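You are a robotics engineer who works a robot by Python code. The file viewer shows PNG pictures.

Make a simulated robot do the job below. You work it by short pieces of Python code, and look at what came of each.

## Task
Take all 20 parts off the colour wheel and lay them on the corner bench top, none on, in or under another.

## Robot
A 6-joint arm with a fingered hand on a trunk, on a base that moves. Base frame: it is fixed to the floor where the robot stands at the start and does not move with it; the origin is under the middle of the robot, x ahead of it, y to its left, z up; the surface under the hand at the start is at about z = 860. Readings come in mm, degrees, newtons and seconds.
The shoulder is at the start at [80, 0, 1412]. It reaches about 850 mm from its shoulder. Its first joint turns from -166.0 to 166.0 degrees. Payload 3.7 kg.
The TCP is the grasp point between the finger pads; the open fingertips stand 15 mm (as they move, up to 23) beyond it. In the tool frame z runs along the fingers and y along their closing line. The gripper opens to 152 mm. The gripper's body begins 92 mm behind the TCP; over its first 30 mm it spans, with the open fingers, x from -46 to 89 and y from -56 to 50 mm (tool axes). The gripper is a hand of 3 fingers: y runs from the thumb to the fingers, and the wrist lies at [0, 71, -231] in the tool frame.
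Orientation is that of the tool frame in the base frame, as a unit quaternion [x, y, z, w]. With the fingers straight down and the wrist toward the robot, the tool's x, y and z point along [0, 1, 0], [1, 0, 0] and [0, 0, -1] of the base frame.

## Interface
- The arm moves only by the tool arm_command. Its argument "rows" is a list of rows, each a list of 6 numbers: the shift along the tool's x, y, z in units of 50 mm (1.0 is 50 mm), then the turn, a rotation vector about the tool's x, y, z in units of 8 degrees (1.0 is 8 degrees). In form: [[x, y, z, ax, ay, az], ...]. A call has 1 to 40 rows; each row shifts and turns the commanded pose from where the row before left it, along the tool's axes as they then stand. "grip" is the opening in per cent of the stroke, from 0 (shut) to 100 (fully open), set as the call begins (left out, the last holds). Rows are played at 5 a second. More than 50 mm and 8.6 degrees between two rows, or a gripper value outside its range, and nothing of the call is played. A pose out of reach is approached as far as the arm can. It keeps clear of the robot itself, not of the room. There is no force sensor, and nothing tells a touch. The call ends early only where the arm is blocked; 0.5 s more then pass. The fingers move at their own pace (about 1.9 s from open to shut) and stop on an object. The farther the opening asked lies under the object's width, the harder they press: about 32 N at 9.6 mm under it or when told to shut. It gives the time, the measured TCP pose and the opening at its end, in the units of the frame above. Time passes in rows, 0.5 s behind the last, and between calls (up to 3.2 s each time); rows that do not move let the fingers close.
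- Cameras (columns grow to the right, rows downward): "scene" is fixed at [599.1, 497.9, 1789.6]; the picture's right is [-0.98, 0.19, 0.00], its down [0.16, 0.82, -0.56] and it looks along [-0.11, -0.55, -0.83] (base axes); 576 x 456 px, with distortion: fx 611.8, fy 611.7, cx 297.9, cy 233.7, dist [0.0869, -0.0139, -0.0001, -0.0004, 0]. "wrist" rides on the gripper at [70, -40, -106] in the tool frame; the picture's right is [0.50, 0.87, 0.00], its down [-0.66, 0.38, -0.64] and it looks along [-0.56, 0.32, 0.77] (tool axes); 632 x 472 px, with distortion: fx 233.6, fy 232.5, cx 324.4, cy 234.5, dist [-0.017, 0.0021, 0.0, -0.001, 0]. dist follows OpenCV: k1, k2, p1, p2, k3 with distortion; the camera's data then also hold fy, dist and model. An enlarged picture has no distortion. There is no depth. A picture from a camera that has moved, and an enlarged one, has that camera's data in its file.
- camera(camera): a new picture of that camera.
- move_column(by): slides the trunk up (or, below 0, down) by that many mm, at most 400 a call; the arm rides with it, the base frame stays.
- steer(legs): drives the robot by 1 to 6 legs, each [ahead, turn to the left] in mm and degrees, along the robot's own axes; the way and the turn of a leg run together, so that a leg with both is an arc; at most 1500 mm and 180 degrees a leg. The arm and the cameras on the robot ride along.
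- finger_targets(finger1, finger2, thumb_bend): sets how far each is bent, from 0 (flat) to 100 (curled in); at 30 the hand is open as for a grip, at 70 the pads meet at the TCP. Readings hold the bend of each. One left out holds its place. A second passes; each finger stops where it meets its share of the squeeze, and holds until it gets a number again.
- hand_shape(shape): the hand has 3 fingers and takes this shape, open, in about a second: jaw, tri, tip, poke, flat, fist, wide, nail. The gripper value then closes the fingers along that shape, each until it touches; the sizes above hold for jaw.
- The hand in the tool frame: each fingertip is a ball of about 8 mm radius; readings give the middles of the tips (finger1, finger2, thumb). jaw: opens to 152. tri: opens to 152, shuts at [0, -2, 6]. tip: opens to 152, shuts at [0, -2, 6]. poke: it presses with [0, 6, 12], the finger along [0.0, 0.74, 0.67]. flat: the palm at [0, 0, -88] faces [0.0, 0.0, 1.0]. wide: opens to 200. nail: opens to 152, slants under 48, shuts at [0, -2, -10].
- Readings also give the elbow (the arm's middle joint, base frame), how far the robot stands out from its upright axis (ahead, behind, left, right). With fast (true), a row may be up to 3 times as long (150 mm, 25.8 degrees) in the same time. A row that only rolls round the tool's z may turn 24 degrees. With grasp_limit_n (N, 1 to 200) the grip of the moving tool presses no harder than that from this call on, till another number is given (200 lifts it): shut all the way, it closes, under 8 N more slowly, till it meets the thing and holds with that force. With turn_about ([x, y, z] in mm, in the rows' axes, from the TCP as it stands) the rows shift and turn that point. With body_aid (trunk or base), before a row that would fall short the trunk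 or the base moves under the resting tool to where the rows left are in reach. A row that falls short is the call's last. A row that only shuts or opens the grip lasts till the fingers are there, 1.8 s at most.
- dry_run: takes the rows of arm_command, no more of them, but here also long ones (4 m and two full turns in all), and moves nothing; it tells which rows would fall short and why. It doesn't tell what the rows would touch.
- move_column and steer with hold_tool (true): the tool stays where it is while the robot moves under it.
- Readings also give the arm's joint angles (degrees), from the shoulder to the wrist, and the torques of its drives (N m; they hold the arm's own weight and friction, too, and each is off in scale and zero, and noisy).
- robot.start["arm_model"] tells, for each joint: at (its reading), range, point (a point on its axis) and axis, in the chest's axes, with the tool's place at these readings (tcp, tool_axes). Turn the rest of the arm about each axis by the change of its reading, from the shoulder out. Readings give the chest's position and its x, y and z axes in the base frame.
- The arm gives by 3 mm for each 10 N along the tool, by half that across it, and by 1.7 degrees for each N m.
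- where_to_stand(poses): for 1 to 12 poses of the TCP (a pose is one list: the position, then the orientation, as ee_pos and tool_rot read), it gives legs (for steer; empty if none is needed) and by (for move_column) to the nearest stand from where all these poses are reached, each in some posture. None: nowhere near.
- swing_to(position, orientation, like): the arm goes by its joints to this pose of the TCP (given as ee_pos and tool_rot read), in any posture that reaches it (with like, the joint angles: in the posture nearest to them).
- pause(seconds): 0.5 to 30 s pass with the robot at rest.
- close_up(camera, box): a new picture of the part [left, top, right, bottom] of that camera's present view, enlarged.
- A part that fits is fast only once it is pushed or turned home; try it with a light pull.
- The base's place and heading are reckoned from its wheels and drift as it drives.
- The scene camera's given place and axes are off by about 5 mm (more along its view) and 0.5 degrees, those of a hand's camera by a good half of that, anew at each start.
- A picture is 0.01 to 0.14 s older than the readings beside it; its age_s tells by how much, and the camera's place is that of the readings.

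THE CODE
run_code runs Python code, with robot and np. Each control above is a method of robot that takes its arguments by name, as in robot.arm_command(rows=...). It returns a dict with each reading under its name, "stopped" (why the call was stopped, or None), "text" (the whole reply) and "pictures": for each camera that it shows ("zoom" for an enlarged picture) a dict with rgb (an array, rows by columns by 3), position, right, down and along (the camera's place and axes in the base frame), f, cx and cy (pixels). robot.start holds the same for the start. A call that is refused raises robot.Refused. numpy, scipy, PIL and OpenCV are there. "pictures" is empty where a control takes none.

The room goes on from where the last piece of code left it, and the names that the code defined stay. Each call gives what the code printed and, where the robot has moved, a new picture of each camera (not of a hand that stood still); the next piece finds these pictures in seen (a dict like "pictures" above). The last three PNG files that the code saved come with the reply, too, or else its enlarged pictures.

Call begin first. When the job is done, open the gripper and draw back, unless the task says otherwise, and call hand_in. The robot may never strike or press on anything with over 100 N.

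Request:
begin()

```text
The code runs in /workdir/runs/start0.
time_s: 0.0
ee_pos: [407.4, -354.5, 921.8]
tool_rot: [0.707, 0.707, 0.0, 0.0]
opening: 151.8
shape: jaw
bend: [30.0, 30.0, 30.0]
fingertips: [[72.5, 41.9, 6.3], [-73.0, 42.5, 5.3], [0.8, -84.3, 6.1]]
joint angles: [41.6, 47.4, 0.0, 38.5, -28.1, -115.2, -47.0]
joint torques: [-0.79, 14.53, 0.87, 3.82, -0.32, -0.32, -0.05]
elbow: [283.8, -181.2, 1205.8]
trunk travel left (down, up): [-772.0, 68.0]
robot x, y, heading: [2.9, 0.9, 0.1]
stands out: [541.0, 268.0, 304.0, 440.0]
chest position: [-1.0, -0.9, 1411.8]
chest axes: [[1.0, 0.0, 0.0], [0.0, 1.0, 0.0001], [0.0, -0.0001, 1.0]]
at 0 s; pictures: scene, wrist
```

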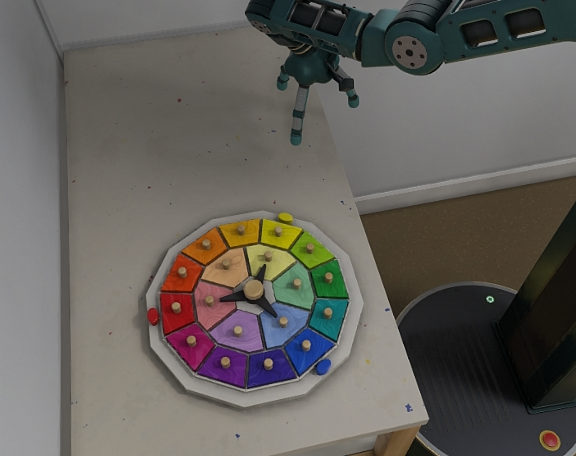

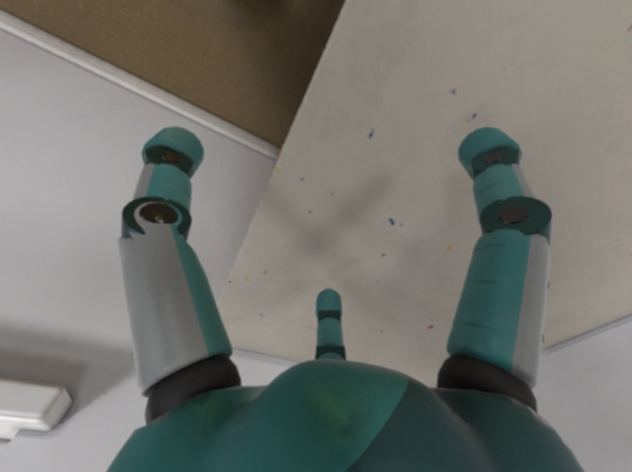

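```python
print(robot.start.keys())
print(robot.start['arm_model'])
for k,v in robot.start['pictures'].items():
    print(k, {a:(b if a!='rgb' else b.shape) for a,b in v.items()})
r=robot.close_up(camera='scene', box=[130,195,380,420])
print(r['text'])
print({a:(b if a!='rgb' else b.shape) for a,b in r['pictures']['zoom'].items()})
r=robot.close_up(camera='scene', box=[205,245,305,335])
```

```text
dict_keys(['stopped', 'text', 'time_s', 'ee_pos', 'tool_rot', 'opening', 'shape', 'bend', 'fingertips', 'joint angles', 'joint torques', 'elbow', 'trunk travel left (down, up)', 'robot x, y, heading', 'stands out', 'chest position', 'chest axes', 'pictures', 'arm_model'])
{'at': [41.61, 47.43, 0.0, 38.51, -28.13, -115.17, -47.04], 'range': [[-164.0, 164.0], [-66.0, 124.0], [0.0, 0.0], [2.0, 147.0], [-164.0, 164.0], [-115.0, 55.0], [-172.0, 172.0]], 'point': [[80.0, 0.2, 98.3], [80.0, 0.2, 0.1], [136.3, -49.9, -69.2], [285.6, -182.5, -205.0], [346.2, -236.3, -245.9], [479.0, -354.2, -258.4], [434.0, -354.2, -312.0]], 'axis': [[0.0, -0.0001, -1.0], [-0.664, -0.7477, 0.0001], [0.0, 0.0, 0.0], [-0.664, -0.7477, 0.0001], [0.7458, -0.6624, -0.0706], [-0.5606, -0.6814, 0.4704], [-0.6427, -0.0001, -0.7661]], 'slides': [False, False, False, False, False, False, False], 'tcp': [408.3, -354.2, -489.0], 'tool_axes': [[-0.0001, 1.0, 0.0], [1.0, 0.0001, 0.0001], [0.0001, 0.0, -1.0]]}
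scene {'position': array([ 599.1,  497.9, 1789.6]), 'right': array([-0.9814,  0.1919,  0.    ]), 'down': array([ 0.1595,  0.8156, -0.5562]), 'along': array([-0.1067, -0.5459, -0.831 ]), 'f': 611.8, 'cx': 297.9, 'cy': 233.7, 'fy': 611.7, 'dist': array([ 0.0869, -0.0139, -0.0001, -0.0004,  0.    ]), 'model': 'radial', 'age_s': 0.036, 'rgb': (456, 576, 3)}
wrist {'position': array([ 369.7, -282.5, 1029.7]), 'right': array([0.8659, 0.5002, 0.0013]), 'down': array([ 0.3827, -0.6641,  0.6423]), 'along': array([ 0.3222, -0.5557, -0.7664]), 'f': 233.6, 'cx': 324.4, 'cy': 234.5, 'fy': 232.5, 'dist': array([-0.017 ,  0.0021,  0.    , -0.001 ,  0.    ]), 'model': 'radial', 'age_s': 0.014, 'rgb': (472, 632, 3)}
2.03 times; it has an f, cx and cy of its own
{'position': array([ 599.1,  497.9, 1789.6]), 'right': array([-0.9814,  0.1919,  0.    ]), 'down': array([ 0.1595,  0.8156, -0.5562]), 'along': array([-0.1067, -0.5459, -0.831 ]), 'f': 1244.1, 'cx': 374.1, 'cy': 78.5, 'age_s': 0.036, 'rgb': (454, 576, 3)}
at 0 s; pictures: 002_zoom.png, 003_zoom.png
```

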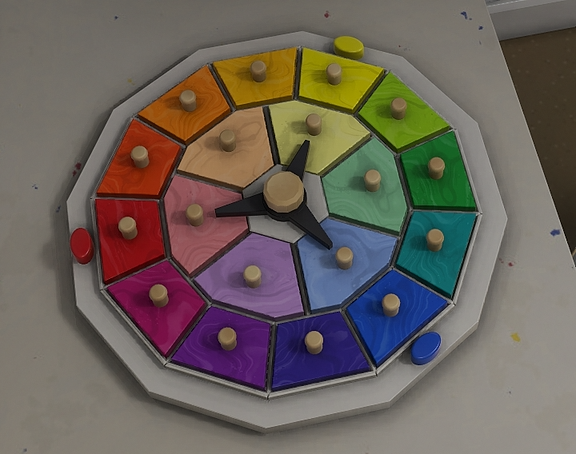

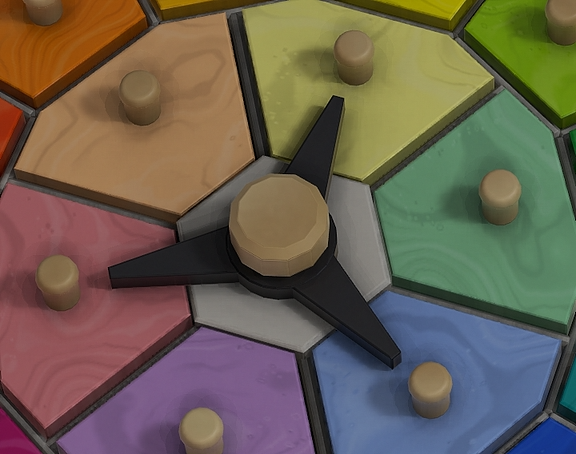

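```python
r=robot.close_up(camera='scene', box=[225,262,289,318])
r=robot.close_up(camera='scene', box=[135,290,200,345])
r=robot.close_up(camera='scene', box=[290,335,355,390])
```

```text
at 0 s; pictures: 004_zoom.png, 005_zoom.png, 006_zoom.png
```

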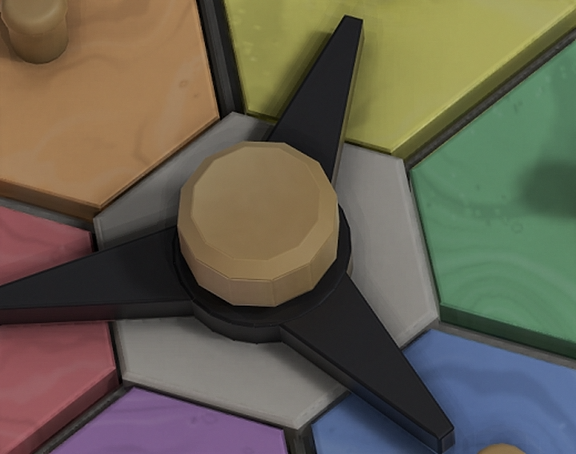

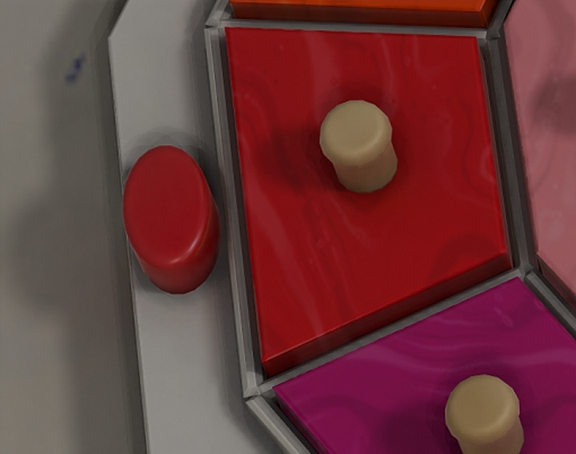

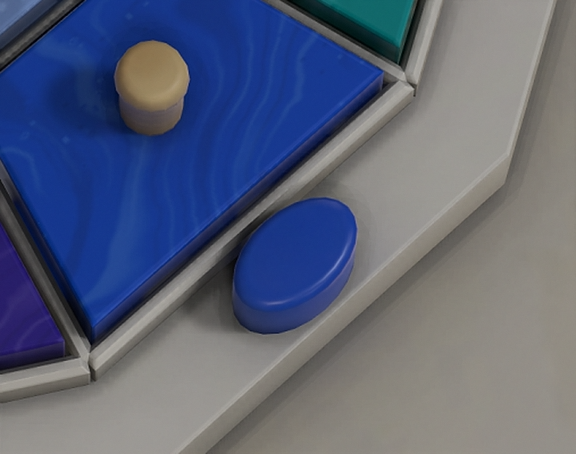

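```python
import cv2
from PIL import Image, ImageDraw
from scipy.spatial.transform import Rotation as Rot
np.set_printoptions(precision=1, suppress=True, linewidth=160)
def ray(p,u,v):
    f=p['f']; fy=p.get('fy',f)
    if 'dist' in p and p['dist'] is not None:
        K=np.array([[f,0,p['cx']],[0,fy,p['cy']],[0,0,1.]])
        xy=cv2.undistortPoints(np.array([[[u,v]]],float),K,np.array(p['dist'],float))[0,0]
    else:
        xy=[(u-p['cx'])/f,(v-p['cy'])/fy]
    d=xy[0]*np.array(p['right'])+xy[1]*np.array(p['down'])+np.array(p['along'])
    return np.array(p['position'],float), d/np.linalg.norm(d)
def onz(p,u,v,z):
    o,d=ray(p,u,v); return o+d*(z-o[2])/d[2]
def proj(p,P):
    P=np.atleast_2d(np.array(P,float))-np.array(p['position'])
    M=np.array([p['right'],p['down'],p['along']])
    c=P@np.linalg.inv(M)
    x=c[:,0]/c[:,2]; y=c[:,1]/c[:,2]
    if 'dist' in p and p['dist'] is not None:
        k1,k2,p1,p2,k3=p['dist']; r2=x*x+y*y
        s=1+k1*r2+k2*r2*r2+k3*r2**3
        x,y=x*s+2*p1*x*y+p2*(r2+2*x*x), y*s+p1*(r2+2*y*y)+2*p2*x*y
    return np.stack([p['f']*x+p['cx'],p.get('fy',p['f'])*y+p['cy']],1)
def tri(obs):
    A=np.zeros((3,3));b=np.zeros(3)
    rs=[ray(*o) for o in obs]
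    for o,d in rs:
        M=np.eye(3)-np.outer(d,d);A+=M;b+=M@o
    P=np.linalg.solve(A,b)
    return P,[float(np.linalg.norm(np.cross(P-o,d))) for o,d in rs]
S0=robot.start['pictures']['scene']
for n,(u,v) in dict(c1=(428,421),c2=(63,50),c3=(255,26),c4=(70,455),c5=(355,200),c6=(270,455),hub=(254,293),w1=(244,408),w2=(145,293),w3=(364,302),w4=(238,211)).items():
    print(n,onz(S0,u,v,860))
def ortho(p,z,x0,x1,y0,y1,s=2.0):
    # top view; picture's right = -x ; picture down = +y (like scene)
    xs=x1-np.arange(int((x1-x0)*s))/s; ys=y0+np.arange(int((y1-y0)*s))/s
    X,Y=np.meshgrid(xs,ys)
    uv=proj(p,np.stack([X.ravel(),Y.ravel(),np.full(X.size,z)],1)).astype(np.float32)
    return cv2.remap(p['rgb'],uv[:,0].reshape(X.shape),uv[:,1].reshape(X.shape),cv2.INTER_CUBIC)
Image.fromarray(ortho(S0,860,200,1000,-900,350,0.8)).save('o.png')
```

```text
c1 [352.8 257.4 860. ]
c2 [ 899.8 -698.1  860. ]
c3 [ 466.  -704.9  860. ]
c4 [877.2 202.2 860. ]
c5 [ 358.7 -167.5  860. ]
c6 [594.2 260.8 860. ]
hub [577.1  -7.1 860. ]
w1 [621.9 185.6 860. ]
w2 [759.2 -43.3 860. ]
w3 [396.4  45.8 860. ]
w4 [ 580.  -184.5  860. ]
at 0 s; pictures: o.png
```

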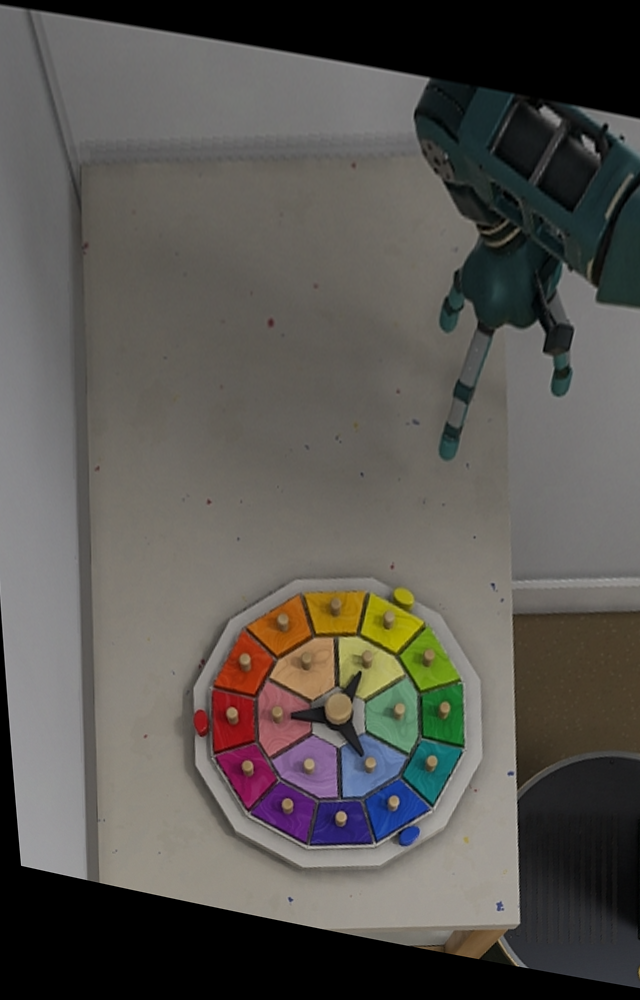

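```python
import time
from scipy.optimize import least_squares
AM=robot.start['arm_model']
Q0=np.array(AM['at']); PT=np.array(AM['point']); AX=np.array(AM['axis']); RG=np.array(AM['range'])
T0=np.array(AM['tcp']); R0=np.array(AM['tool_axes']).T
def fk(q,full=False):
    R=np.eye(3);t=np.zeros(3);pts=[]
    for i in range(7):
        pts.append(R@PT[i]+t)
        if i==2: continue
        Ri=Rot.from_rotvec(AX[i]/np.linalg.norm(AX[i])*np.radians(q[i]-Q0[i])).as_matrix()
        t=t+R@(PT[i]-Ri@PT[i]);R=R@Ri
    if full: return R@T0+t,R@R0,np.array(pts)
    return R@T0+t,R@R0
def Rdown(yaw):
    # yaw = direction (deg, base frame) of the tool's y axis
    a=np.radians(yaw); y=np.array([np.cos(a),np.sin(a),0]); z=np.array([0,0,-1.]); return np.stack([np.cross(y,z),y,z],1)
IDX=[0,1,3,4,5,6]
def ik(P,R,q0):
    def f(x):
        q=np.zeros(7);q[IDX]=x;p,r=fk(q)
        return np.r_[p-P,300*Rot.from_matrix(r@R.T).as_rotvec()]
    x0=np.clip(np.array(q0,float)[IDX],RG[IDX,0]+.01,RG[IDX,1]-.01)
    s=least_squares(f,x0,bounds=(RG[IDX,0],RG[IDX,1]))
    q=np.zeros(7);q[IDX]=s.x
    return q,np.linalg.norm(s.fun)
chest=np.array(robot.start['chest position'])
for sgn in (1,-1):
    q=Q0.copy()
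    print('dir',sgn)
    for yaw in range(0,241,20):
        q,e=ik(np.array([430,-330,1020])-chest,Rdown(sgn*yaw),q)
        print(sgn*yaw,q,round(e,1))
```

```text
dir 1
0 [  38.    72.4    0.     2.   -24.7 -110.5  -39.2] 35.3
20 [  36.1   72.     0.     2.   -32.9 -103.2  -55.5] 48.8
40 [ 34.8  71.6   0.    2.  -38.5 -94.1 -70.9] 65.7
60 [ 34.4  71.3   0.    2.  -41.  -83.7 -86.4] 84.4
80 [  35.    71.1    0.     2.   -39.6  -72.4 -103.4] 103.2
100 [  36.8   71.2    0.     2.   -32.8  -61.  -124.2] 119.4
120 [  39.9   71.4    0.     2.   -18.1  -51.9 -151.7] 130.4
140 [  39.7   71.2    0.     2.    -7.7  -48.5 -172. ] 137.8
160 [  33.4   69.3    0.     2.   -14.7  -45.5 -172. ] 176.9
180 [  27.4   65.4    0.     2.   -23.8  -39.2 -172. ] 235.7
200 [  23.6   57.4    0.     2.   -38.5  -24.4 -172. ] 296.7
220 [  42.7   64.1    0.     2.  -143.8   55.   -92.5] 167.4
240 [  40.1   61.3    0.     2.  -146.9   55.  -107.2] 205.0
dir -1
0 [  38.    72.4    0.     2.   -24.7 -110.5  -39.2] 35.3
-20 [  40.3   72.6    0.     2.   -14.1 -115.   -21.7] 26.5
-40 [  42.8   72.1    0.     2.    -2.  -115.    -3. ] 26.8
-60 [  45.2   72.3    0.     2.    10.4 -115.    15.9] 25.9
-80 [  47.7   72.5    0.     2.    21.6 -112.3   33.8] 32.0
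-100 [  49.7   72.1    0.     2.    30.6 -105.7   50.5] 44.1
-120 [ 51.2  71.7   0.    2.   37.  -97.2  66.1] 60.0
-140 [ 51.9  71.3   0.    2.   40.6 -87.1  81.4] 78.4
-160 [ 51.7  71.1   0.    2.   40.6 -76.   97.7] 97.3
-180 [ 50.3  71.2   0.    2.   35.7 -64.5 117. ] 114.7
-200 [ 47.6  71.3   0.    2.   23.7 -54.3 142.1] 127.7
-220 [ 44.6  71.4   0.    2.    5.7 -49.1 172. ] 133.6
-240 [ 51.   70.1   0.    2.   12.4 -46.7 172. ] 161.3
at 0 s; pictures: none, as the robot has not moved
```

```python
RG[3,0]=14
for sgn in (1,-1):
    q=Q0.copy()
    print('dir',sgn)
    for yaw in range(0,281,20):
        q,e=ik(np.array([430,-330,1000])-chest,Rdown(sgn*yaw),q)
        print(sgn*yaw,q,round(e,1))
```

```text
dir 1
0 [  38.    64.8    0.    14.9  -25.6 -115.   -41.7] 32.9
20 [  36.8   51.6    0.    42.4  -36.8 -115.   -67.8] 36.4
40 [  35.2   38.5    0.    72.5  -43.5 -115.   -93.2] 5.0
60 [  34.8   33.9    0.    81.9  -41.9 -106.6 -110.6] 0.0
80 [  35.6   30.     0.    89.1  -35.8  -97.5 -127.3] 0.0
100 [  37.5   26.9    0.    94.7  -25.7  -89.9 -144.8] 0.0
120 [  40.3   24.9    0.    98.1  -12.5  -84.9 -163.5] 0.0
140 [  39.    23.9    0.    98.7   -5.5  -82.4 -172. ] 49.8
160 [  33.5   22.3    0.    99.5   -5.2  -80.4 -172. ] 138.1
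180 [  26.5   18.8    0.   101.2   -7.5  -76.6 -172. ] 226.1
200 [  13.3    2.5    0.   101.1  -26.6  -50.3 -172. ] 308.6
220 [  42.3   55.5    0.    14.  -144.1   55.   -90.6] 177.5
240 [  39.7   52.7    0.    14.  -146.9   55.  -105.8] 216.3
260 [  38.    49.6    0.    14.  -152.2   55.  -121.9] 253.9
280 [  37.8   46.4    0.    14.  -159.9   55.  -140.1] 285.0
dir -1
0 [  38.    64.8    0.    14.9  -25.6 -115.   -41.7] 32.9
-20 [  40.7   64.2    0.    14.   -14.7 -115.   -23.4] 36.4
-40 [  42.9   63.6    0.    14.    -2.1 -115.    -3.3] 44.8
-60 [  44.9   63.9    0.    14.    10.8 -115.    17.2] 40.1
-80 [  47.4   65.     0.    14.    22.4 -115.    36. ] 30.9
-100 [  49.3   57.4    0.    30.4   33.3 -115.    58.5] 37.9
-120 [  50.6   41.     0.    65.9   42.2 -115.    86.3] 17.8
-140 [  51.6   35.2    0.    79.4   43.  -109.6  105.3] 0.0
-160 [  51.2   31.2    0.    87.    38.2 -100.3  122. ] 0.0
-180 [ 49.6  27.8   0.   93.2  29.3 -92.1 139.2] 0.0
-200 [ 47.   25.4   0.   97.3  17.  -86.1 157.5] 0.0
-220 [ 45.8  24.3   0.   98.7   5.8 -83.1 172. ] 22.0
-240 [ 51.   22.9   0.   99.1   5.2 -81.  172. ] 110.2
-260 [ 57.2  20.4   0.  100.7   6.1 -78.5 172. ] 198.4
-280 [ 68.9   9.3   0.  101.1  19.3 -61.  172. ] 284.3
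at 0 s; pictures: none, as the robot has not moved
```

```python
def ikbest(P,R,sg=1):
    best=None
    az=-np.degrees(np.arctan2(P[1],P[0]-80))
    for q0 in ([az,30,0,70,-30*sg,-80,-130*sg],):
        q,e=ik(P,R,q0)
        if best is None or e<best[1]: best=(q,e)
    return best
for dz in (250,320,390,460,530,590):
    print('dz',dz)
    for r in range(250,701,50):
        s=''
        for yaw in range(60,181,10):
            q,e=ikbest(np.array([80+r,0,-dz]),Rdown(yaw))
            s+= ('%5d'%q[5] if e<0.5 else '    .')
        print(r,s)
```

```text
dz 250
250     .    .    .    .    .    .    .    .    .    .    .    .    .
300     .    .    .    .    .    .    .    .    .    .    .    .    .
350     .    .    .    .    .    .    .    .    .    .    .    .    .
400     .    .    .    .    .    .    .    .    .    .    .    .    .
450     .    .    .    .    .    .    .    .    .    .    .    .    .
500     .    .    .    .    .    .    . -113 -111 -109 -108    .    .
550     .    .    .    .    . -111 -108 -105 -103 -101 -100    .    .
600     .    .    . -103 -103 -101  -98  -95  -93  -91  -90  -89    .
650     .    .    .    .    .    .    .  -73  -77  -77  -76  -75    .
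700     .    .    .    .    .    .    .    .    .    .    .    .    .
dz 320
250     .    .    .    .    .    .    .    .    .    .    .    .    .
300     .    .    .    .    .    .    .    .    .    .    .    .    .
350     .    .    .    .    .    .    .    .    .    .    .    .    .
400     .    .    .    .    .    .    .    . -114 -112 -111    .    .
450     .    .    .    .    .    . -114 -111 -108 -106 -105    .    .
500     .    .    .    .    . -112 -108 -105 -102 -100  -98  -97    .
550     .    .    . -112 -108 -105 -101  -98  -95  -92  -91  -89    .
600     .    .    .    .  -95  -93  -91  -88  -85  -83  -81  -80    .
650     .    .    .    .    .    .    .    .  -67  -67  -67  -66    .
700     .    .    .    .    .    .    .    .    .    .    .    .    .
dz 390
250     .    .    .    .    .    .    .    . -111    .    .    .    .
300     .    .    .    .    .    .    . -113 -109 -105 -103 -101    .
350     .    .    .    .    .    . -113 -109 -106 -103 -100  -99    .
400     .    .    .    .    . -114 -110 -106 -102  -99  -97  -95    .
450     .    .    .    . -114 -109 -105 -101  -97  -94  -92  -91    .
500     .    .    . -113 -108 -104  -99  -95  -92  -89  -87  -85    .
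550     . -108 -107 -104 -100  -96  -92  -88  -85  -82  -80  -78    .
600     .    .    .    .    .  -82  -81  -78  -75  -72  -70  -69    .
650     .    .    .    .    .    .    .    .    .    .  -50  -51    .
700     .    .    .    .    .    .    .    .    .    .    .    .    .
dz 460
250     .    .    .    .    . -112 -106 -100  -94  -89  -85  -82    .
300     .    .    .    .    . -110 -104  -99  -94  -89  -86  -83    .
350     .    .    .    . -113 -107 -102  -97  -92  -88  -85  -83    .
400     .    .    . -114 -109 -104  -99  -94  -89  -85  -83  -81    .
450     .    . -114 -110 -104  -99  -94  -90  -85  -82  -79  -77    .
500  -114 -111 -107 -103  -98  -94  -89  -84  -80  -77  -74  -72    .
550     .    .    .  -90  -88  -85  -81  -77  -73  -70  -67  -65    .
600     .    .    .    .    .    .    .  -63  -61  -59  -56  -55    .
650     .    .    .    .    .    .    .    .    .    .    .    .    .
700     .    .    .    .    .    .    .    .    .    .    .    .    .
dz 530
250     .    .    . -113 -106 -100  -93  -87  -80  -74  -69  -66    .
300     .    .    . -110 -105  -98  -92  -86  -80  -75  -70  -67    .
350     .    . -113 -108 -102  -96  -90  -84  -79  -74  -70  -67    .
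400     . -114 -109 -104  -98  -93  -87  -82  -76  -72  -68  -66    .
450  -111 -107 -103  -99  -94  -88  -83  -78  -73  -69  -65  -63    .
500     .  -89  -92  -90  -86  -82  -77  -72  -68  -63  -60  -58    .
550     .    .    .    .    .    .  -66  -63  -59  -55  -52  -50    .
600     .    .    .    .    .    .    .    .    .    .    .    .    .
650     .    .    .    .    .    .    .    .    .    .    .    .    .
700     .    .    .    .    .    .    .    .    .    .    .    .    .
dz 590
250     . -114 -108 -103  -97  -90  -83  -76  -69  -62  -57  -53    .
300     . -111 -106 -101  -95  -88  -82  -75  -69  -63  -58  -54    .
350  -112 -108 -103  -98  -92  -86  -80  -74  -68  -62  -58  -55    .
400  -106 -103  -98  -93  -88  -83  -77  -71  -65  -60  -56  -53    .
450   -89  -92  -90  -87  -82  -77  -72  -67  -61  -56  -53  -50    .
500     .    .    .    .    .  -67  -64  -60  -55  -50  -47  -44    .
550     .    .    .    .    .    .    .    .    .    .  -33  -32    .
600     .    .    .    .    .    .    .    .    .    .    .    .    .
650     .    .    .    .    .    .    .    .    .    .    .    .    .
700     .    .    .    .    .    .    .    .    .    .    .    .    .
at 0 s; pictures: none, as the robot has not moved
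```

```python
ST={'r':robot.start}
def upd(r):
    ST['r']=r
    if r.get('stopped'): print('STOPPED:',r['stopped'])
    return r
def cur():
    r=ST['r']; return np.array(r['ee_pos'],float), Rot.from_quat(r['tool_rot']).as_matrix()
def yaw_of(R): return np.degrees(np.arctan2(R[1,1],R[0,1]))
def mkrows(p0,Ra,p1,Rb,step=40,astep=8):
    rv=Rot.from_matrix(Ra.T@Rb).as_rotvec()
    n=max(1,int(np.ceil(np.linalg.norm(p1-p0)/step)),int(np.ceil(np.degrees(np.linalg.norm(rv))/astep)))
    rows=[];R=Ra
    for i in range(n):
        d=R.T@((p1-p0)/n)
        rows.append([float(v) for v in np.r_[d/50,np.degrees(rv/n)/8]])
        R=R@Rot.from_rotvec(rv/n).as_matrix()
    return rows
def status():
    r=ST['r'];p,R=cur()
    print('t',r['time_s'],'pos',p,'yaw %.1f'%yaw_of(R),'tilt',np.round(np.degrees(R[:2,2]),1),'open',r['opening'],'q',r['joint angles'],'chest',r['chest position'])
def move(P,R=None,step=40,astep=8,**kw):
    p0,Ra=cur()
    if R is None: R=Ra
    elif np.isscalar(R): R=Rdown(R)
    rows=mkrows(p0,Ra,np.array(P,float),R,step,astep)
    for i in range(0,len(rows),40):
        r=upd(robot.arm_command(rows=rows[i:i+40],**kw))
        if r.get('stopped'): break
    return r
upd(robot.move_column(by=60)); status()
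p,R=cur()
rows=mkrows(p,R,p,Rdown(100))
print(robot.dry_run(rows=rows)['text'])
r=move(p,100); status(); print(r['text'])
```

```text
t 1.3 pos [ 409.  -354.1  982.4] yaw 0.0 tilt [0. 0.] open 151.8 q [41.6, 47.6, 0.0, 38.3, -28.1, -115.1, -47.0] chest [1.1, -0.6, 1471.9]
every row is in reach
fingertips at the last pose, as now bent (base frame): [[329.0, -326.0, 977.0], [473.0, -300.0, 977.0], [423.0, -437.0, 977.0]]
t 4.4 pos [ 407.7 -355.   981.6] yaw 100.2 tilt [0.1 0. ] open 151.8 q [42.0, 22.6, 0.0, 84.4, -24.1, -74.7, -142.6] chest [0.6, -0.4, 1471.9]
time_s: 4.4
ee_pos: [407.7, -355.0, 981.6]
tool_rot: [-0.089, 0.996, 0.0, 0.001]
opening: 151.8
shape: jaw
bend: [30.0, 30.0, 30.0]
fingertips: [[72.5, 41.9, 6.3], [-73.0, 42.5, 5.3], [0.8, -84.3, 6.1]]
joint angles: [42.0, 22.6, 0.0, 84.4, -24.1, -74.7, -142.6]
joint torques: [-0.46, 10.91, 0.88, 4.52, -0.34, 0.66, 0.17]
elbow: [201.9, -111.5, 1172.2]
joints allow a turn about the tool's z of: [120.0, -20.0]
trunk travel left (down, up): [-832.0, 8.0]
robot x, y, heading: [2.9, 0.9, 0.1]
stands out: [485.0, 268.0, 304.0, 448.0]
chest position: [0.6, -0.4, 1471.9]
chest axes: [[1.0, 0.0, 0.0003], [0.0, 1.0, 0.0001], [-0.0003, -0.0001, 1.0]]
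at 4 s; pictures: scene, wrist
```

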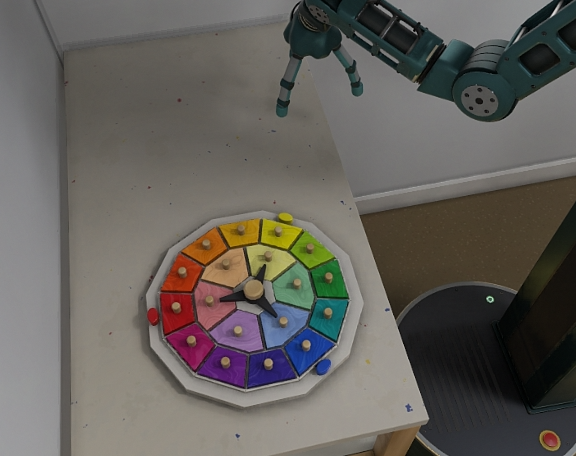

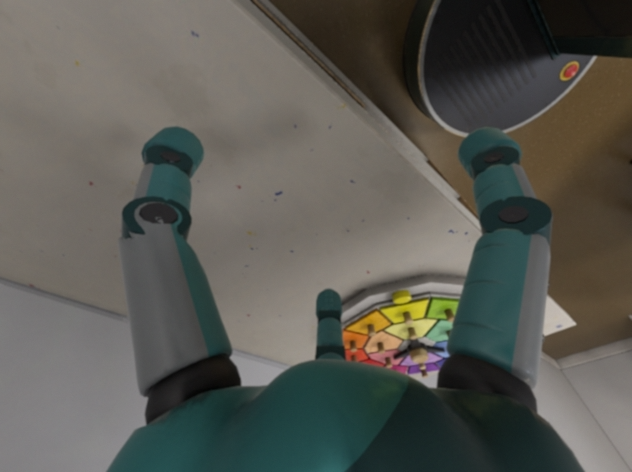

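```python
Z=[[0,0,0,0,0,0]]
def grip(g,n=1,**kw):
    return upd(robot.arm_command(rows=Z*n,grip=float(g),**kw))
W={}
W['open']=robot.camera(camera='wrist')['pictures']['wrist']; 
print(W['open']['position'],cur()[1].T@(W['open']['position']-cur()[0]))
r=upd(robot.hand_shape(shape='tri')); print(r['opening'],r['fingertips'])
for g in (60,40,30,20,10,0,25):
    r=grip(g); print(g,r['opening'],r['bend'],r['fingertips'],r['time_s'])
r=robot.close_up(camera='scene', box=[260,10,380,130])
```

```text
[ 346.8 -404.2 1088.8] [  68.4  -37.6 -107.3]
151.8 [[72.5, 41.9, 6.3], [-73.0, 42.5, 5.3], [0.8, -84.3, 6.1]]
60 91.2 [46.0, 46.0, 46.0] [[46.4, 27.3, 6.9], [-45.7, 27.1, 6.4], [-0.4, -54.2, 7.7]] 7.2
40 59.0 [55.0, 55.0, 55.0] [[31.9, 17.8, 5.0], [-32.7, 17.3, 5.2], [0.2, -37.9, 6.1]] 8.5
30 44.9 [60.0, 60.0, 58.0] [[24.0, 14.2, 4.5], [-24.1, 13.6, 4.8], [0.1, -28.6, 6.1]] 9.5
20 30.5 [63.0, 63.0, 62.0] [[18.4, 11.0, 6.4], [-19.2, 11.2, 6.2], [-0.4, -23.5, 6.2]] 10.8
10 14.6 [67.0, 67.0, 66.0] [[12.6, 7.8, 4.7], [-12.6, 6.6, 4.6], [-0.4, -15.3, 6.0]] 12.1
0 0.0 [71.0, 71.0, 70.0] [[4.8, 2.9, 6.3], [-5.9, 2.5, 6.5], [-0.3, -5.6, 5.2]] 13.4
25 36.8 [60.0, 60.0, 60.0] [[22.8, 13.0, 6.2], [-23.0, 13.1, 6.0], [-0.2, -26.8, 6.1]] 14.6
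at 15 s; pictures: scene, wrist, 020_zoom.png
```

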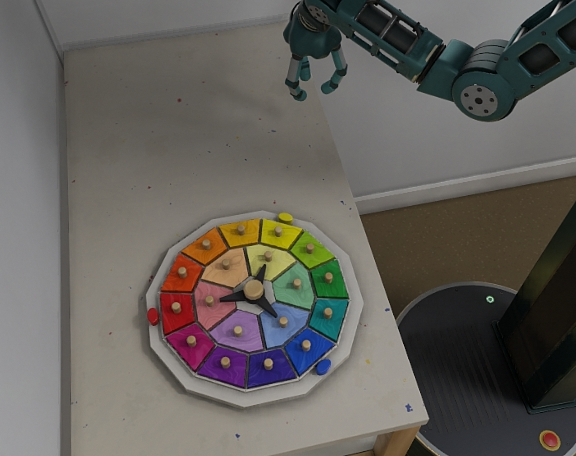

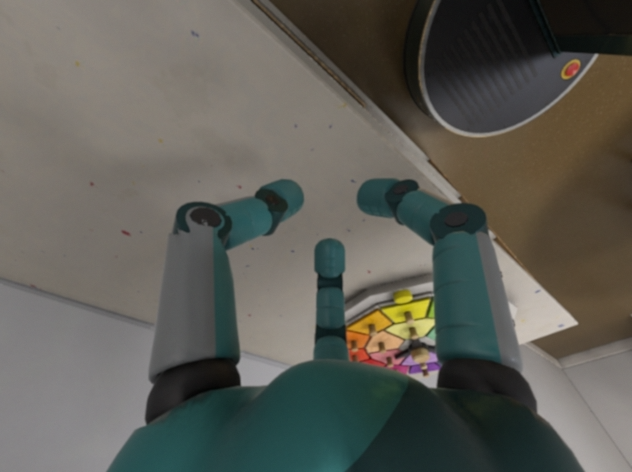

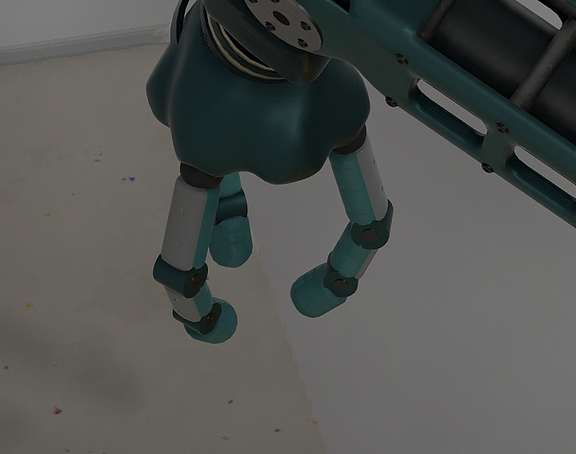

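```python
w=seen['wrist']; s=seen['scene']
print(tri([(s,549,439),(w,571,69)]))
for zz in (200,250,300):
    print(zz,[onz(s,u,v,zz)[:2] for u,v in [(397,322),(420,297),(470,283),(520,291),(420,440),(440,455)]])
    print(zz,[onz(w,u,v,zz)[:2] for u,v in [(437,3),(417,60),(430,112),(470,135),(520,127),(570,95),(597,58)]])
r=robot.close_up(camera='scene', box=[340,260,576,456])
r=robot.close_up(camera='wrist', box=[230,0,632,300])
```

```text
(array([-79. , 193.7, 254.4]), [1.1439947312932448, 1.1439947312931733])
200 [array([ 176.6, -196. ]), array([  88.5, -260.3]), array([ -69.3, -277.4]), array([-201.1, -225.2]), array([212.6, 128.2]), array([175.2, 171.7])]
200 [array([  86.8, -221.4]), array([ 199.8, -157.5]), array([259.3,  -1. ]), array([208. , 178.5]), array([ 74.6, 290.9]), array([-79.4, 313. ]), array([-167.9,  261.6])]
250 [array([ 189.9, -174.1]), array([ 104.6, -236.4]), array([ -48.2, -253. ]), array([-175.9, -202.5]), array([224.8, 139.8]), array([188.5, 182. ])]
250 [array([ 101.4, -231.6]), array([ 208.1, -171.3]), array([264.2, -23.6]), array([215.8, 145.8]), array([ 89.9, 251.9]), array([-55.4, 272.8]), array([-139. ,  224.3])]
300 [array([ 203.2, -152.3]), array([ 120.6, -212.6]), array([ -27.2, -228.6]), array([-150.7, -179.7]), array([237. , 151.4]), array([201.8, 192.2])]
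300 [array([ 116. , -241.8]), array([ 216.4, -185.1]), array([269.2, -46.2]), array([223.6, 113.1]), array([105.2, 212.9]), array([-31.5, 232.5]), array([-110.1,  186.9])]
at 15 s; pictures: 022_zoom.png, 023_zoom.png
```

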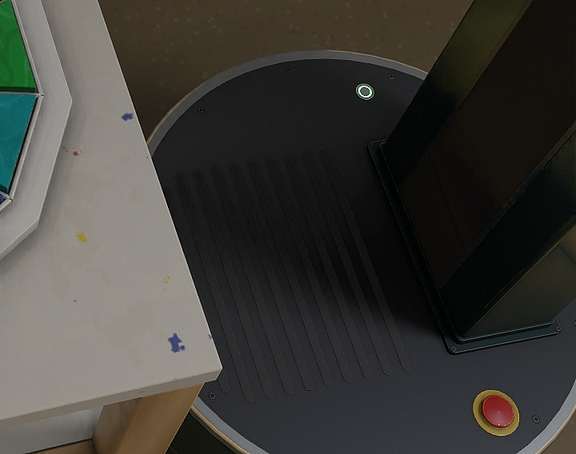

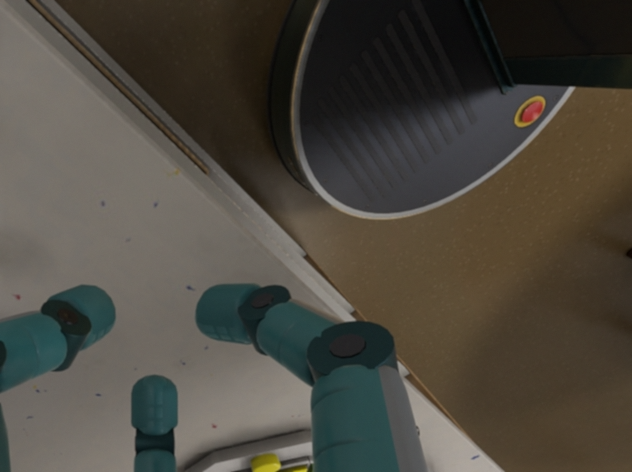

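```python
print(onz(w,630,160,0))
W['g25']=(w,ST['r'])
OBS=[]
def snap(name=None,cam='wrist'):
    r=robot.camera(camera=cam); p=r['pictures'][cam]
    p['tool']=cur()
    if name: W[name]=p; Image.fromarray(p['rgb']).save(name+'.png')
    return p
p,R=cur()
print(robot.dry_run(rows=mkrows(p,R,np.array([520,-60,1000.]),Rdown(150)))['text'])
r=move([520,-60,1000],150,grip=100); status(); print(r['stands out'])
snap('a1')
```

```text
[-280.1 1023.1    0. ]
every row is in reach
fingertips at the last pose, as now bent (base frame): [[498.0, -73.0, 995.0], [521.0, -34.0, 995.0], [544.0, -74.0, 995.0]]
t 16.8 pos [ 522.2  -60.1 1002.3] yaw 149.8 tilt [-0.2  0.1] open 149.2 q [3.6, 16.5, 0.0, 98.5, -16.9, -78.9, -155.6] chest [0.8, -1.0, 1471.9]
[608.0, 268.0, 304.0, 304.0]
at 17 s; pictures: scene, wrist, a1.png
```

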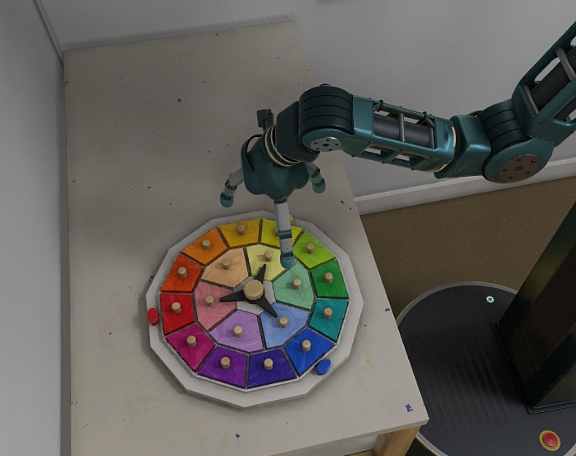

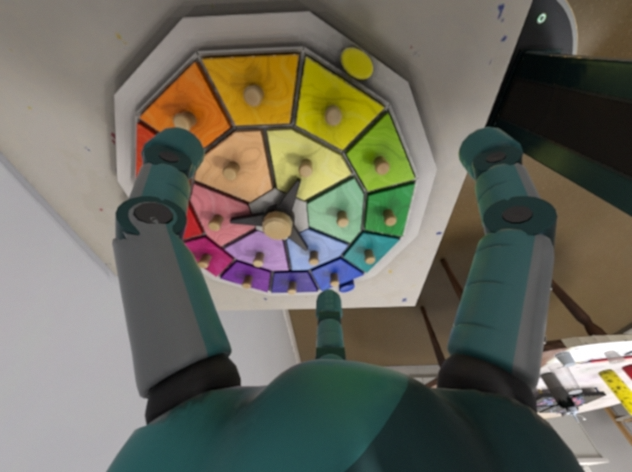

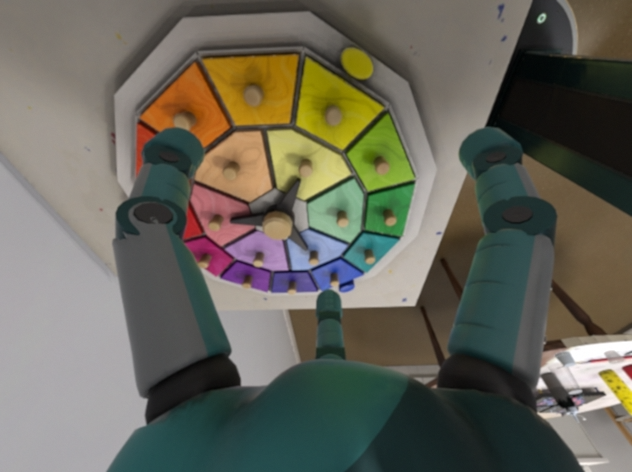

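```python
def zoom(box,name=None,cam='wrist'):
    r=robot.close_up(camera=cam,box=[int(b) for b in box]); p=r['pictures']['zoom']; p['tool']=cur()
    if name: W[name]=p
    return p
zoom([210,160,370,280],'a1z'); zoom([400,250,632,430]); zoom([110,10,450,300],'a1w')
```

```text
at 17 s; pictures: 028_zoom.png, 029_zoom.png, 030_zoom.png
```

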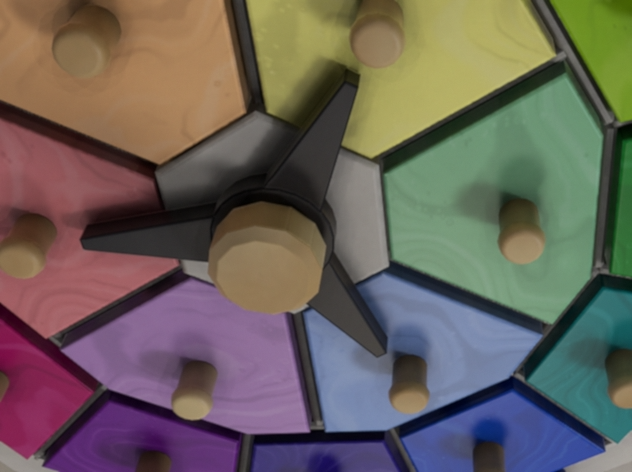

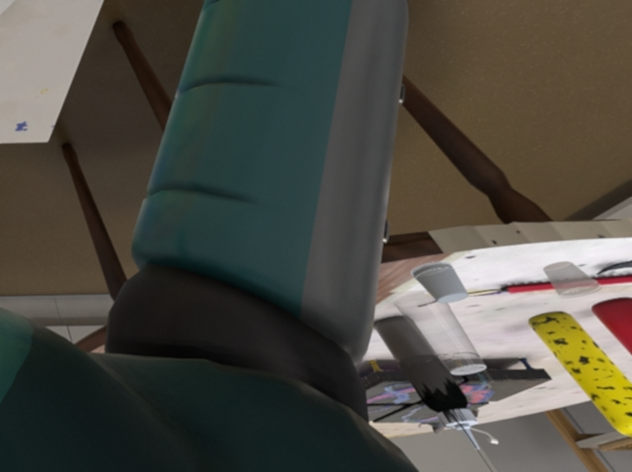

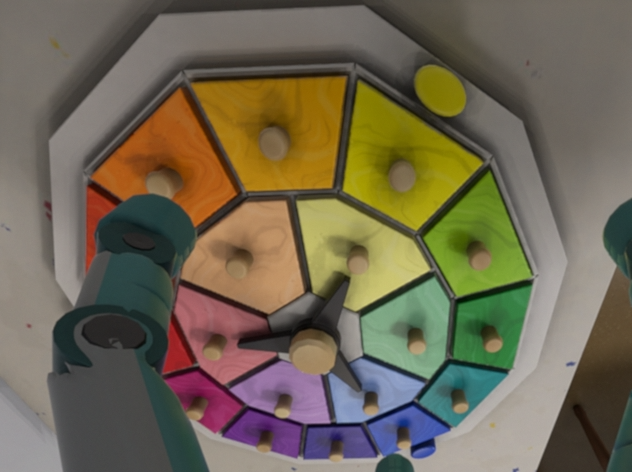

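```python
SZ=zoom([130,195,380,420],'sz',cam='scene')
sk=dict(amber=(259,67),yellow=(335,70),lime=(399,104),green=(436,164),teal=(435,236),blue=(391,301),indigo=(314,338),purple=(227,335),magenta=(158,291),red=(127,224),verm=(139,152),orange=(188,97),
 lyellow=(313,121),lgreen=(373,176),lblue=(344,253),lilac=(252,272),pink=(194,210),peach=(227,137),cap=(283,188))
wk=dict(amber=(275,144),yellow=(402,177),lime=(481,258),green=(493,342),teal=(460,405),blue=(404,442),indigo=(336,453),purple=(264,445),magenta=(196,411),orange=(160,185),peach=(238,265),lyellow=(358,263),lgreen=(417,344),lblue=(371,407),lilac=(283,409),pink=(213,349),cap=(313,355))
for k in wk:
    P,e=tri([(SZ,*sk[k]),(W['a1w'],*wk[k])]); print(k,P,np.round(e,1))
for n,a,b in [('amber o1',(213,66),(192,79)),('amber o2',(299,47),(349,76)),('amber i1',(237,104),(247,190)),('amber i2',(295,97),(335,189)),('base1',(199,48),(160,14)),('base2',(302,31),(363,6)),('ptr',(306,141),(347,279)),('ptr2',(216,211),(238,343))]:
    print(n,tri([(SZ,*a),(W['a1w'],*b)]))
print(tri([(S0,428,421),(W['a1'],416,307)]),tri([(S0,408,407),(W['a1'],404,299)]),tri([(S0,386,309),(W['a1'],438,233)]))
print(onz(S0,400,208,0),onz(S0,560,178,0))
```

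```text
amber [ 577.1 -107.8  911.4] [3.8 3.8]
yellow [516.  -93.  912.8] [1.5 1.5]
lime [469.9 -50.5 910.4] [0.7 0.7]
green [451.6  10.3 907.5] [0.8 0.8]
teal [466.1  72.9 905.8] [1. 1.]
blue [510.  119.9 904.7] [2.1 2.1]
indigo [571.8 137.7 902.5] [2.9 2.9]
purple [634.9 124.1 903.6] [3.9 3.9]
magenta [681.3  79.7 903.7] [5.3 5.3]
orange [639.9 -90.2 907.5] [4.5 4.5]
peach [612.5 -46.3 906.5] [4.4 4.4]
lyellow [541.3 -47.9 909.5] [2.9 2.9]
lgreen [503.5  11.5 907.5] [1.5 1.5]
lblue [537.6  74.1 906. ] [2.6 2.6]
lilac [609.2  76.9 904.9] [4. 4.]
pink [646.8  15.8 905.3] [4.7 4.7]
cap [574.9  13.8 915.4] [3.6 3.6]
amber o1 (array([ 616.3, -131.2,  889. ]), [3.882924852779418, 3.882924852779466])
amber o2 (array([ 540.7, -131.3,  899.8]), [2.350519400527728, 2.3505194005278334])
amber i1 (array([600.5, -84. , 895.8]), [3.9800707149292673, 3.9800707149292003])
amber i2 (array([552. , -83.4, 895.1]), [2.440870274058031, 2.440870274057874])
base1 (array([ 625.4, -154.4,  884.9]), [5.182814459005639, 5.182814459005541])
base2 (array([ 534.3, -154.2,  891. ]), [2.8032963737278216, 2.8032963737277794])
ptr (array([549.5, -34.2, 902. ]), [3.199213722277418, 3.199213722277429])
ptr2 (array([630.6,  15.8, 898.7]), [3.8079316270336863, 3.8079316270338768])
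(array([349.5, 256.3, 859.5]), [3.0890397807640446, 3.0890397807641117]) (array([375.2, 231.2, 858.7]), [0.43536258445221393, 0.43536258445215276]) (array([364.5,  67.3, 863.5]), [0.25792292118202703, 0.25792292118197235])
[ -14.2 -716.6    0. ] [-626.9 -734.8    0. ]
at 17 s; pictures: 031_zoom.png
```

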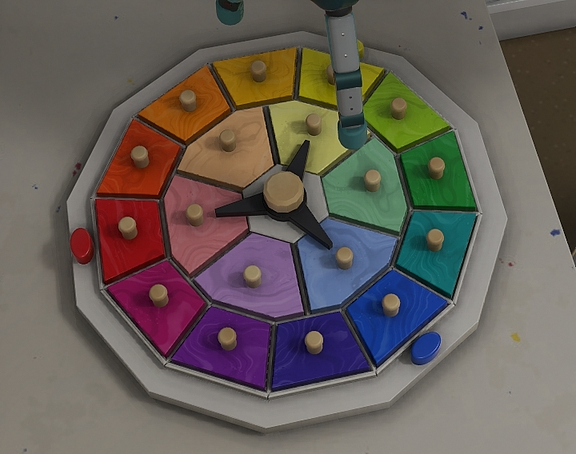

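```python
r=move([440,-40,1020],150,grip=40); status(); print(r['stands out'])
r=upd(robot.steer(legs=[[0,98],[-202,0],[0,-98]])); status(); print(r['text'])
```

```text
t 17.9 pos [ 438.6  -38.9 1020.1] yaw 150.1 tilt [ 0.4 -0. ] open 103.1 q [0.6, 4.1, 0.0, 119.8, -18.2, -87.5, -156.0] chest [-0.1, 1.1, 1471.9]
[518.0, 268.0, 304.0, 304.0]
t 27.7 pos [ 463.6 -260.7 1018. ] yaw 147.2 tilt [-0.1  0.1] open 62.0 q [0.7, 4.3, 0.0, 119.4, -18.4, -87.7, -155.6] chest [26.6, -201.3, 1471.4]
time_s: 27.7
ee_pos: [463.6, -260.7, 1018.0]
tool_rot: [-0.479, 0.878, 0.001, 0.0]
opening: 62.0
shape: tri
bend: [54.0, 54.0, 54.0]
fingertips: [[33.3, 19.3, 5.6], [-31.9, 19.1, 6.4], [0.0, -39.5, 6.4]]
joint angles: [0.7, 4.3, 0.0, 119.4, -18.4, -87.7, -155.6]
joint torques: [-1.49, 7.16, 0.58, 4.67, -0.32, 0.54, 0.13]
elbow: [167.8, -206.3, 1130.6]
trunk travel left (down, up): [-832.0, 8.0]
robot x, y, heading: [26.9, -201.1, -2.8]
stands out: [512.0, 268.0, 304.0, 304.0]
chest position: [26.6, -201.3, 1471.4]
chest axes: [[0.999, -0.0442, 0.0], [0.0442, 0.999, 0.0002], [0.0, -0.0002, 1.0]]
at 28 s; pictures: scene, wrist
```

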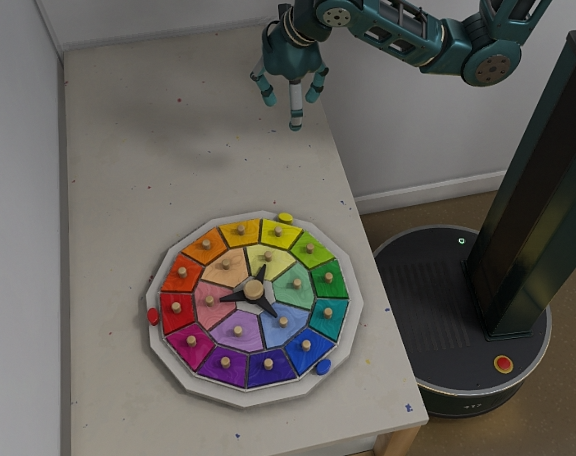

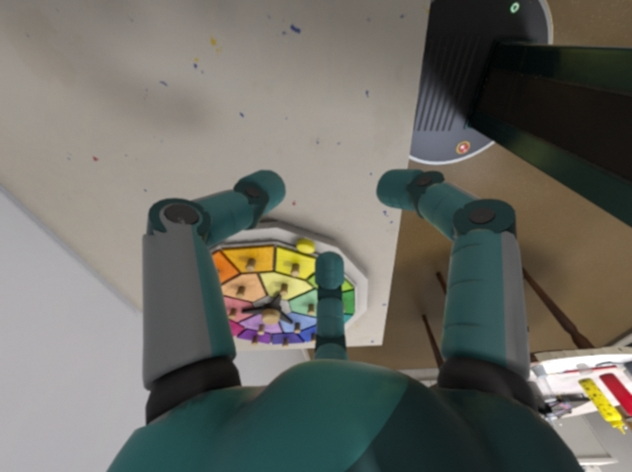

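```python
r=upd(robot.steer(legs=[[0,10],[40,0]])); status(); print(r['robot x, y, heading'],r['stands out'])
r=move([560,-120,1020],160,grip=100); status()
r=upd(robot.move_column(by=-110,hold_tool=True)); status(); print(r['elbow'],r['chest axes'])
```

```text
t 29.8 pos [ 508.5 -175.7 1016.7] yaw 157.4 tilt [-0.2  0.1] open 62.0 q [0.7, 4.3, 0.0, 119.3, -18.4, -87.6, -155.6] chest [70.5, -195.4, 1469.7]
[66.4, -196.3, 7.5] [515.0, 268.0, 304.0, 304.0]
t 31.3 pos [ 561.  -120.3 1021.3] yaw 159.8 tilt [0.1 0.1] open 151.5 q [-6.9, 14.2, 0.0, 106.4, -21.5, -86.2, -150.5] chest [65.4, -197.9, 1471.3]
t 33.5 pos [ 559.6 -119.7 1022.7] yaw 159.8 tilt [0.2 0.1] open 151.8 q [-6.8, 24.6, 0.0, 118.1, -22.4, -106.7, -158.7] chest [63.9, -196.1, 1361.9]
[310.9, -140.6, 1066.3] [[0.9912, 0.1321, -0.0001], [-0.1321, 0.9912, 0.0], [0.0001, 0.0, 1.0]]
at 34 s; pictures: scene, wrist
```

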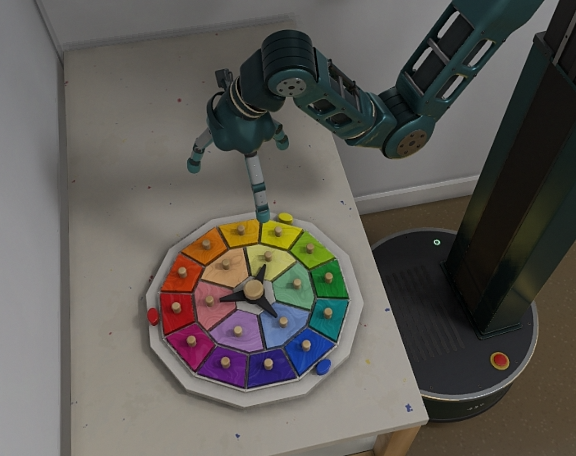

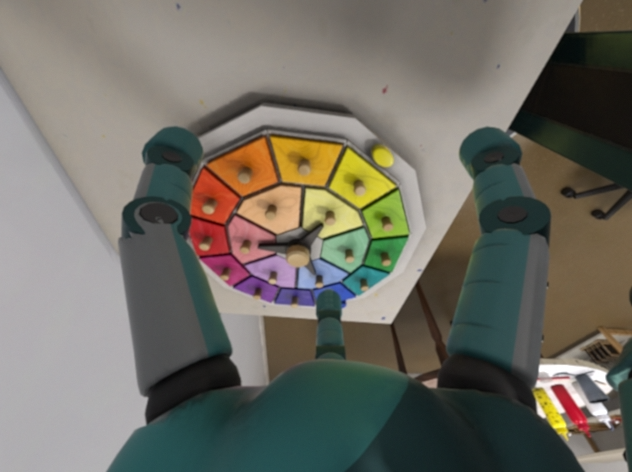

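```python
CMD={'p':cur()[0],'R':cur()[1]}
def chestT():
    r=ST['r']; return np.array(r['chest position'],float), np.array(r['chest axes'],float).T
def ikw(P,R,q0=None,dz=0):
    c,Rc=chestT(); c=c+[0,0,dz]
    Pl=Rc.T@(np.array(P,float)-c); Rl=Rc.T@R
    if q0 is None:
        az=-np.degrees(np.arctan2(Pl[1],Pl[0]-80)); q0=[az,30,0,70,-20,-80,-140]
    return ik(Pl,Rl,q0)
def cmove(P,R=None,step=40,astep=8,extra=0,**kw):
    if R is None: R=CMD['R']
    elif np.isscalar(R): R=Rdown(R)
    rows=mkrows(CMD['p'],CMD['R'],np.array(P,float),R,step,astep)+Z*extra
    for i in range(0,len(rows),40):
        r=upd(robot.arm_command(rows=rows[i:i+40],**kw))
        if r.get('stopped'):
            CMD['p'],CMD['R']=cur(); print(r['text']); raise RuntimeError('stopped')
    CMD['p']=np.array(P,float);CMD['R']=R
    return r
def err():
    p,R=cur(); return np.round(p-CMD['p'],1), np.round(np.degrees(Rot.from_matrix(R@CMD['R'].T).as_rotvec()),2)
views=[([560,-70,975],160),([500,-40,975],165),([640,-60,975],150),([600,10,975],178),([520,40,975],180),([560,-20,975],130)]
for P,y in views: print(P,y,ikw(P,Rdown(y)))
```

```text
[560, -70, 975] 160 (array([ -14.1,   21.7,    0. ,  110. ,  -25.6,  -98.7, -149.8]), np.float64(5.852299519536771e-13))
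[500, -40, 975] 165 (array([ -22. ,   15.4,    0. ,  120.5,  -27.6, -103.3, -149.8]), np.float64(1.95129810220337e-13))
[640, -60, 975] 150 (array([ -12.7,   34.5,    0. ,   86.6,  -29.6,  -92.5, -138.8]), np.float64(2.950617043795674e-13))
[600, 10, 975] 178 (array([ -19.5,   29.8,    0. ,   95.5,  -18.2,  -89.1, -156.6]), np.float64(5.97100601203411e-13))
[520, 40, 975] 180 (array([ -28.8,   22.1,    0. ,  109.3,  -22.6,  -96.8, -153.4]), np.float64(8.995756872193698e-13))
[560, -20, 975] 130 (array([ -23. ,   29.4,    0. ,   96.1,  -42.8, -111.1, -120.6]), np.float64(1.1056893728381198e-12))
at 34 s; pictures: none, as the robot has not moved
```

```python
V=[]
for i,(P,y) in enumerate(views):
    cmove(P,y,extra=2); print(i,err(),ST['r']['chest position'])
    full=snap()
    zs=[zoom(b) for b in ([150,20,490,274],)]
    V.append(dict(full=full,z=zs[0],cmd=(CMD['p'].copy(),CMD['R'].copy()),meas=cur()))
    p,R=cur(); print('  cam in tool',R.T@(full['position']-p), np.round(R.T@full['along'],4),np.round(R.T@full['right'],4))
def tile(ims,nc,name):
    h,w=ims[0].shape[:2]; nr=(len(ims)+nc-1)//nc
    T=np.zeros((nr*h,nc*w,3),np.uint8)
    for i,m in enumerate(ims): T[(i//nc)*h:(i//nc)*h+m.shape[0],(i%nc)*w:(i%nc)*w+m.shape[1]]=m
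    Image.fromarray(T).save(name)
tile([v['z']['rgb'] for v in V],2,'t.png')
```

```text
0 (array([-1.9,  0.3, -1.9]), array([0.1, 0.1, 0.2])) [63.9, -196.0, 1361.9]
  cam in tool [  70.   -40.8 -107.2] [-0.6  0.3  0.8] [0.5 0.9 0. ]
1 (array([-2. , -1.3,  0.8]), array([ 0.1, -0.2, -0.3])) [63.4, -196.0, 1361.9]
  cam in tool [  67.7  -39.8 -106.5] [-0.6  0.3  0.8] [ 0.5  0.9 -0. ]
2 (array([-3. , -1.7, -2.4]), array([-0.1, -0.2,  0.3])) [64.1, -196.1, 1361.9]
  cam in tool [  67.2  -40.6 -107.3] [-0.6  0.3  0.8] [0.5 0.9 0. ]
3 (array([-1.4, -2.3, -0.2]), array([-0.2, -0.1,  0.1])) [64.1, -196.4, 1361.9]
  cam in tool [  67.1  -41.4 -106.3] [-0.6  0.3  0.8] [ 0.5  0.9 -0. ]
4 (array([ 0.5, -1.2,  0.5]), array([-0.2,  0.1, -0.2])) [64.2, -196.2, 1361.9]
  cam in tool [  69.1  -40.  -106.8] [-0.6  0.3  0.8] [0.5 0.9 0. ]
5 (array([-0.2, -0.5,  0.1]), array([0.1, 0. , 0.2])) [63.9, -196.1, 1361.9]
  cam in tool [  68.1  -40.2 -107.1] [-0.6  0.3  0.8] [ 0.5  0.9 -0. ]
at 43 s; pictures: scene, wrist, t.png
```

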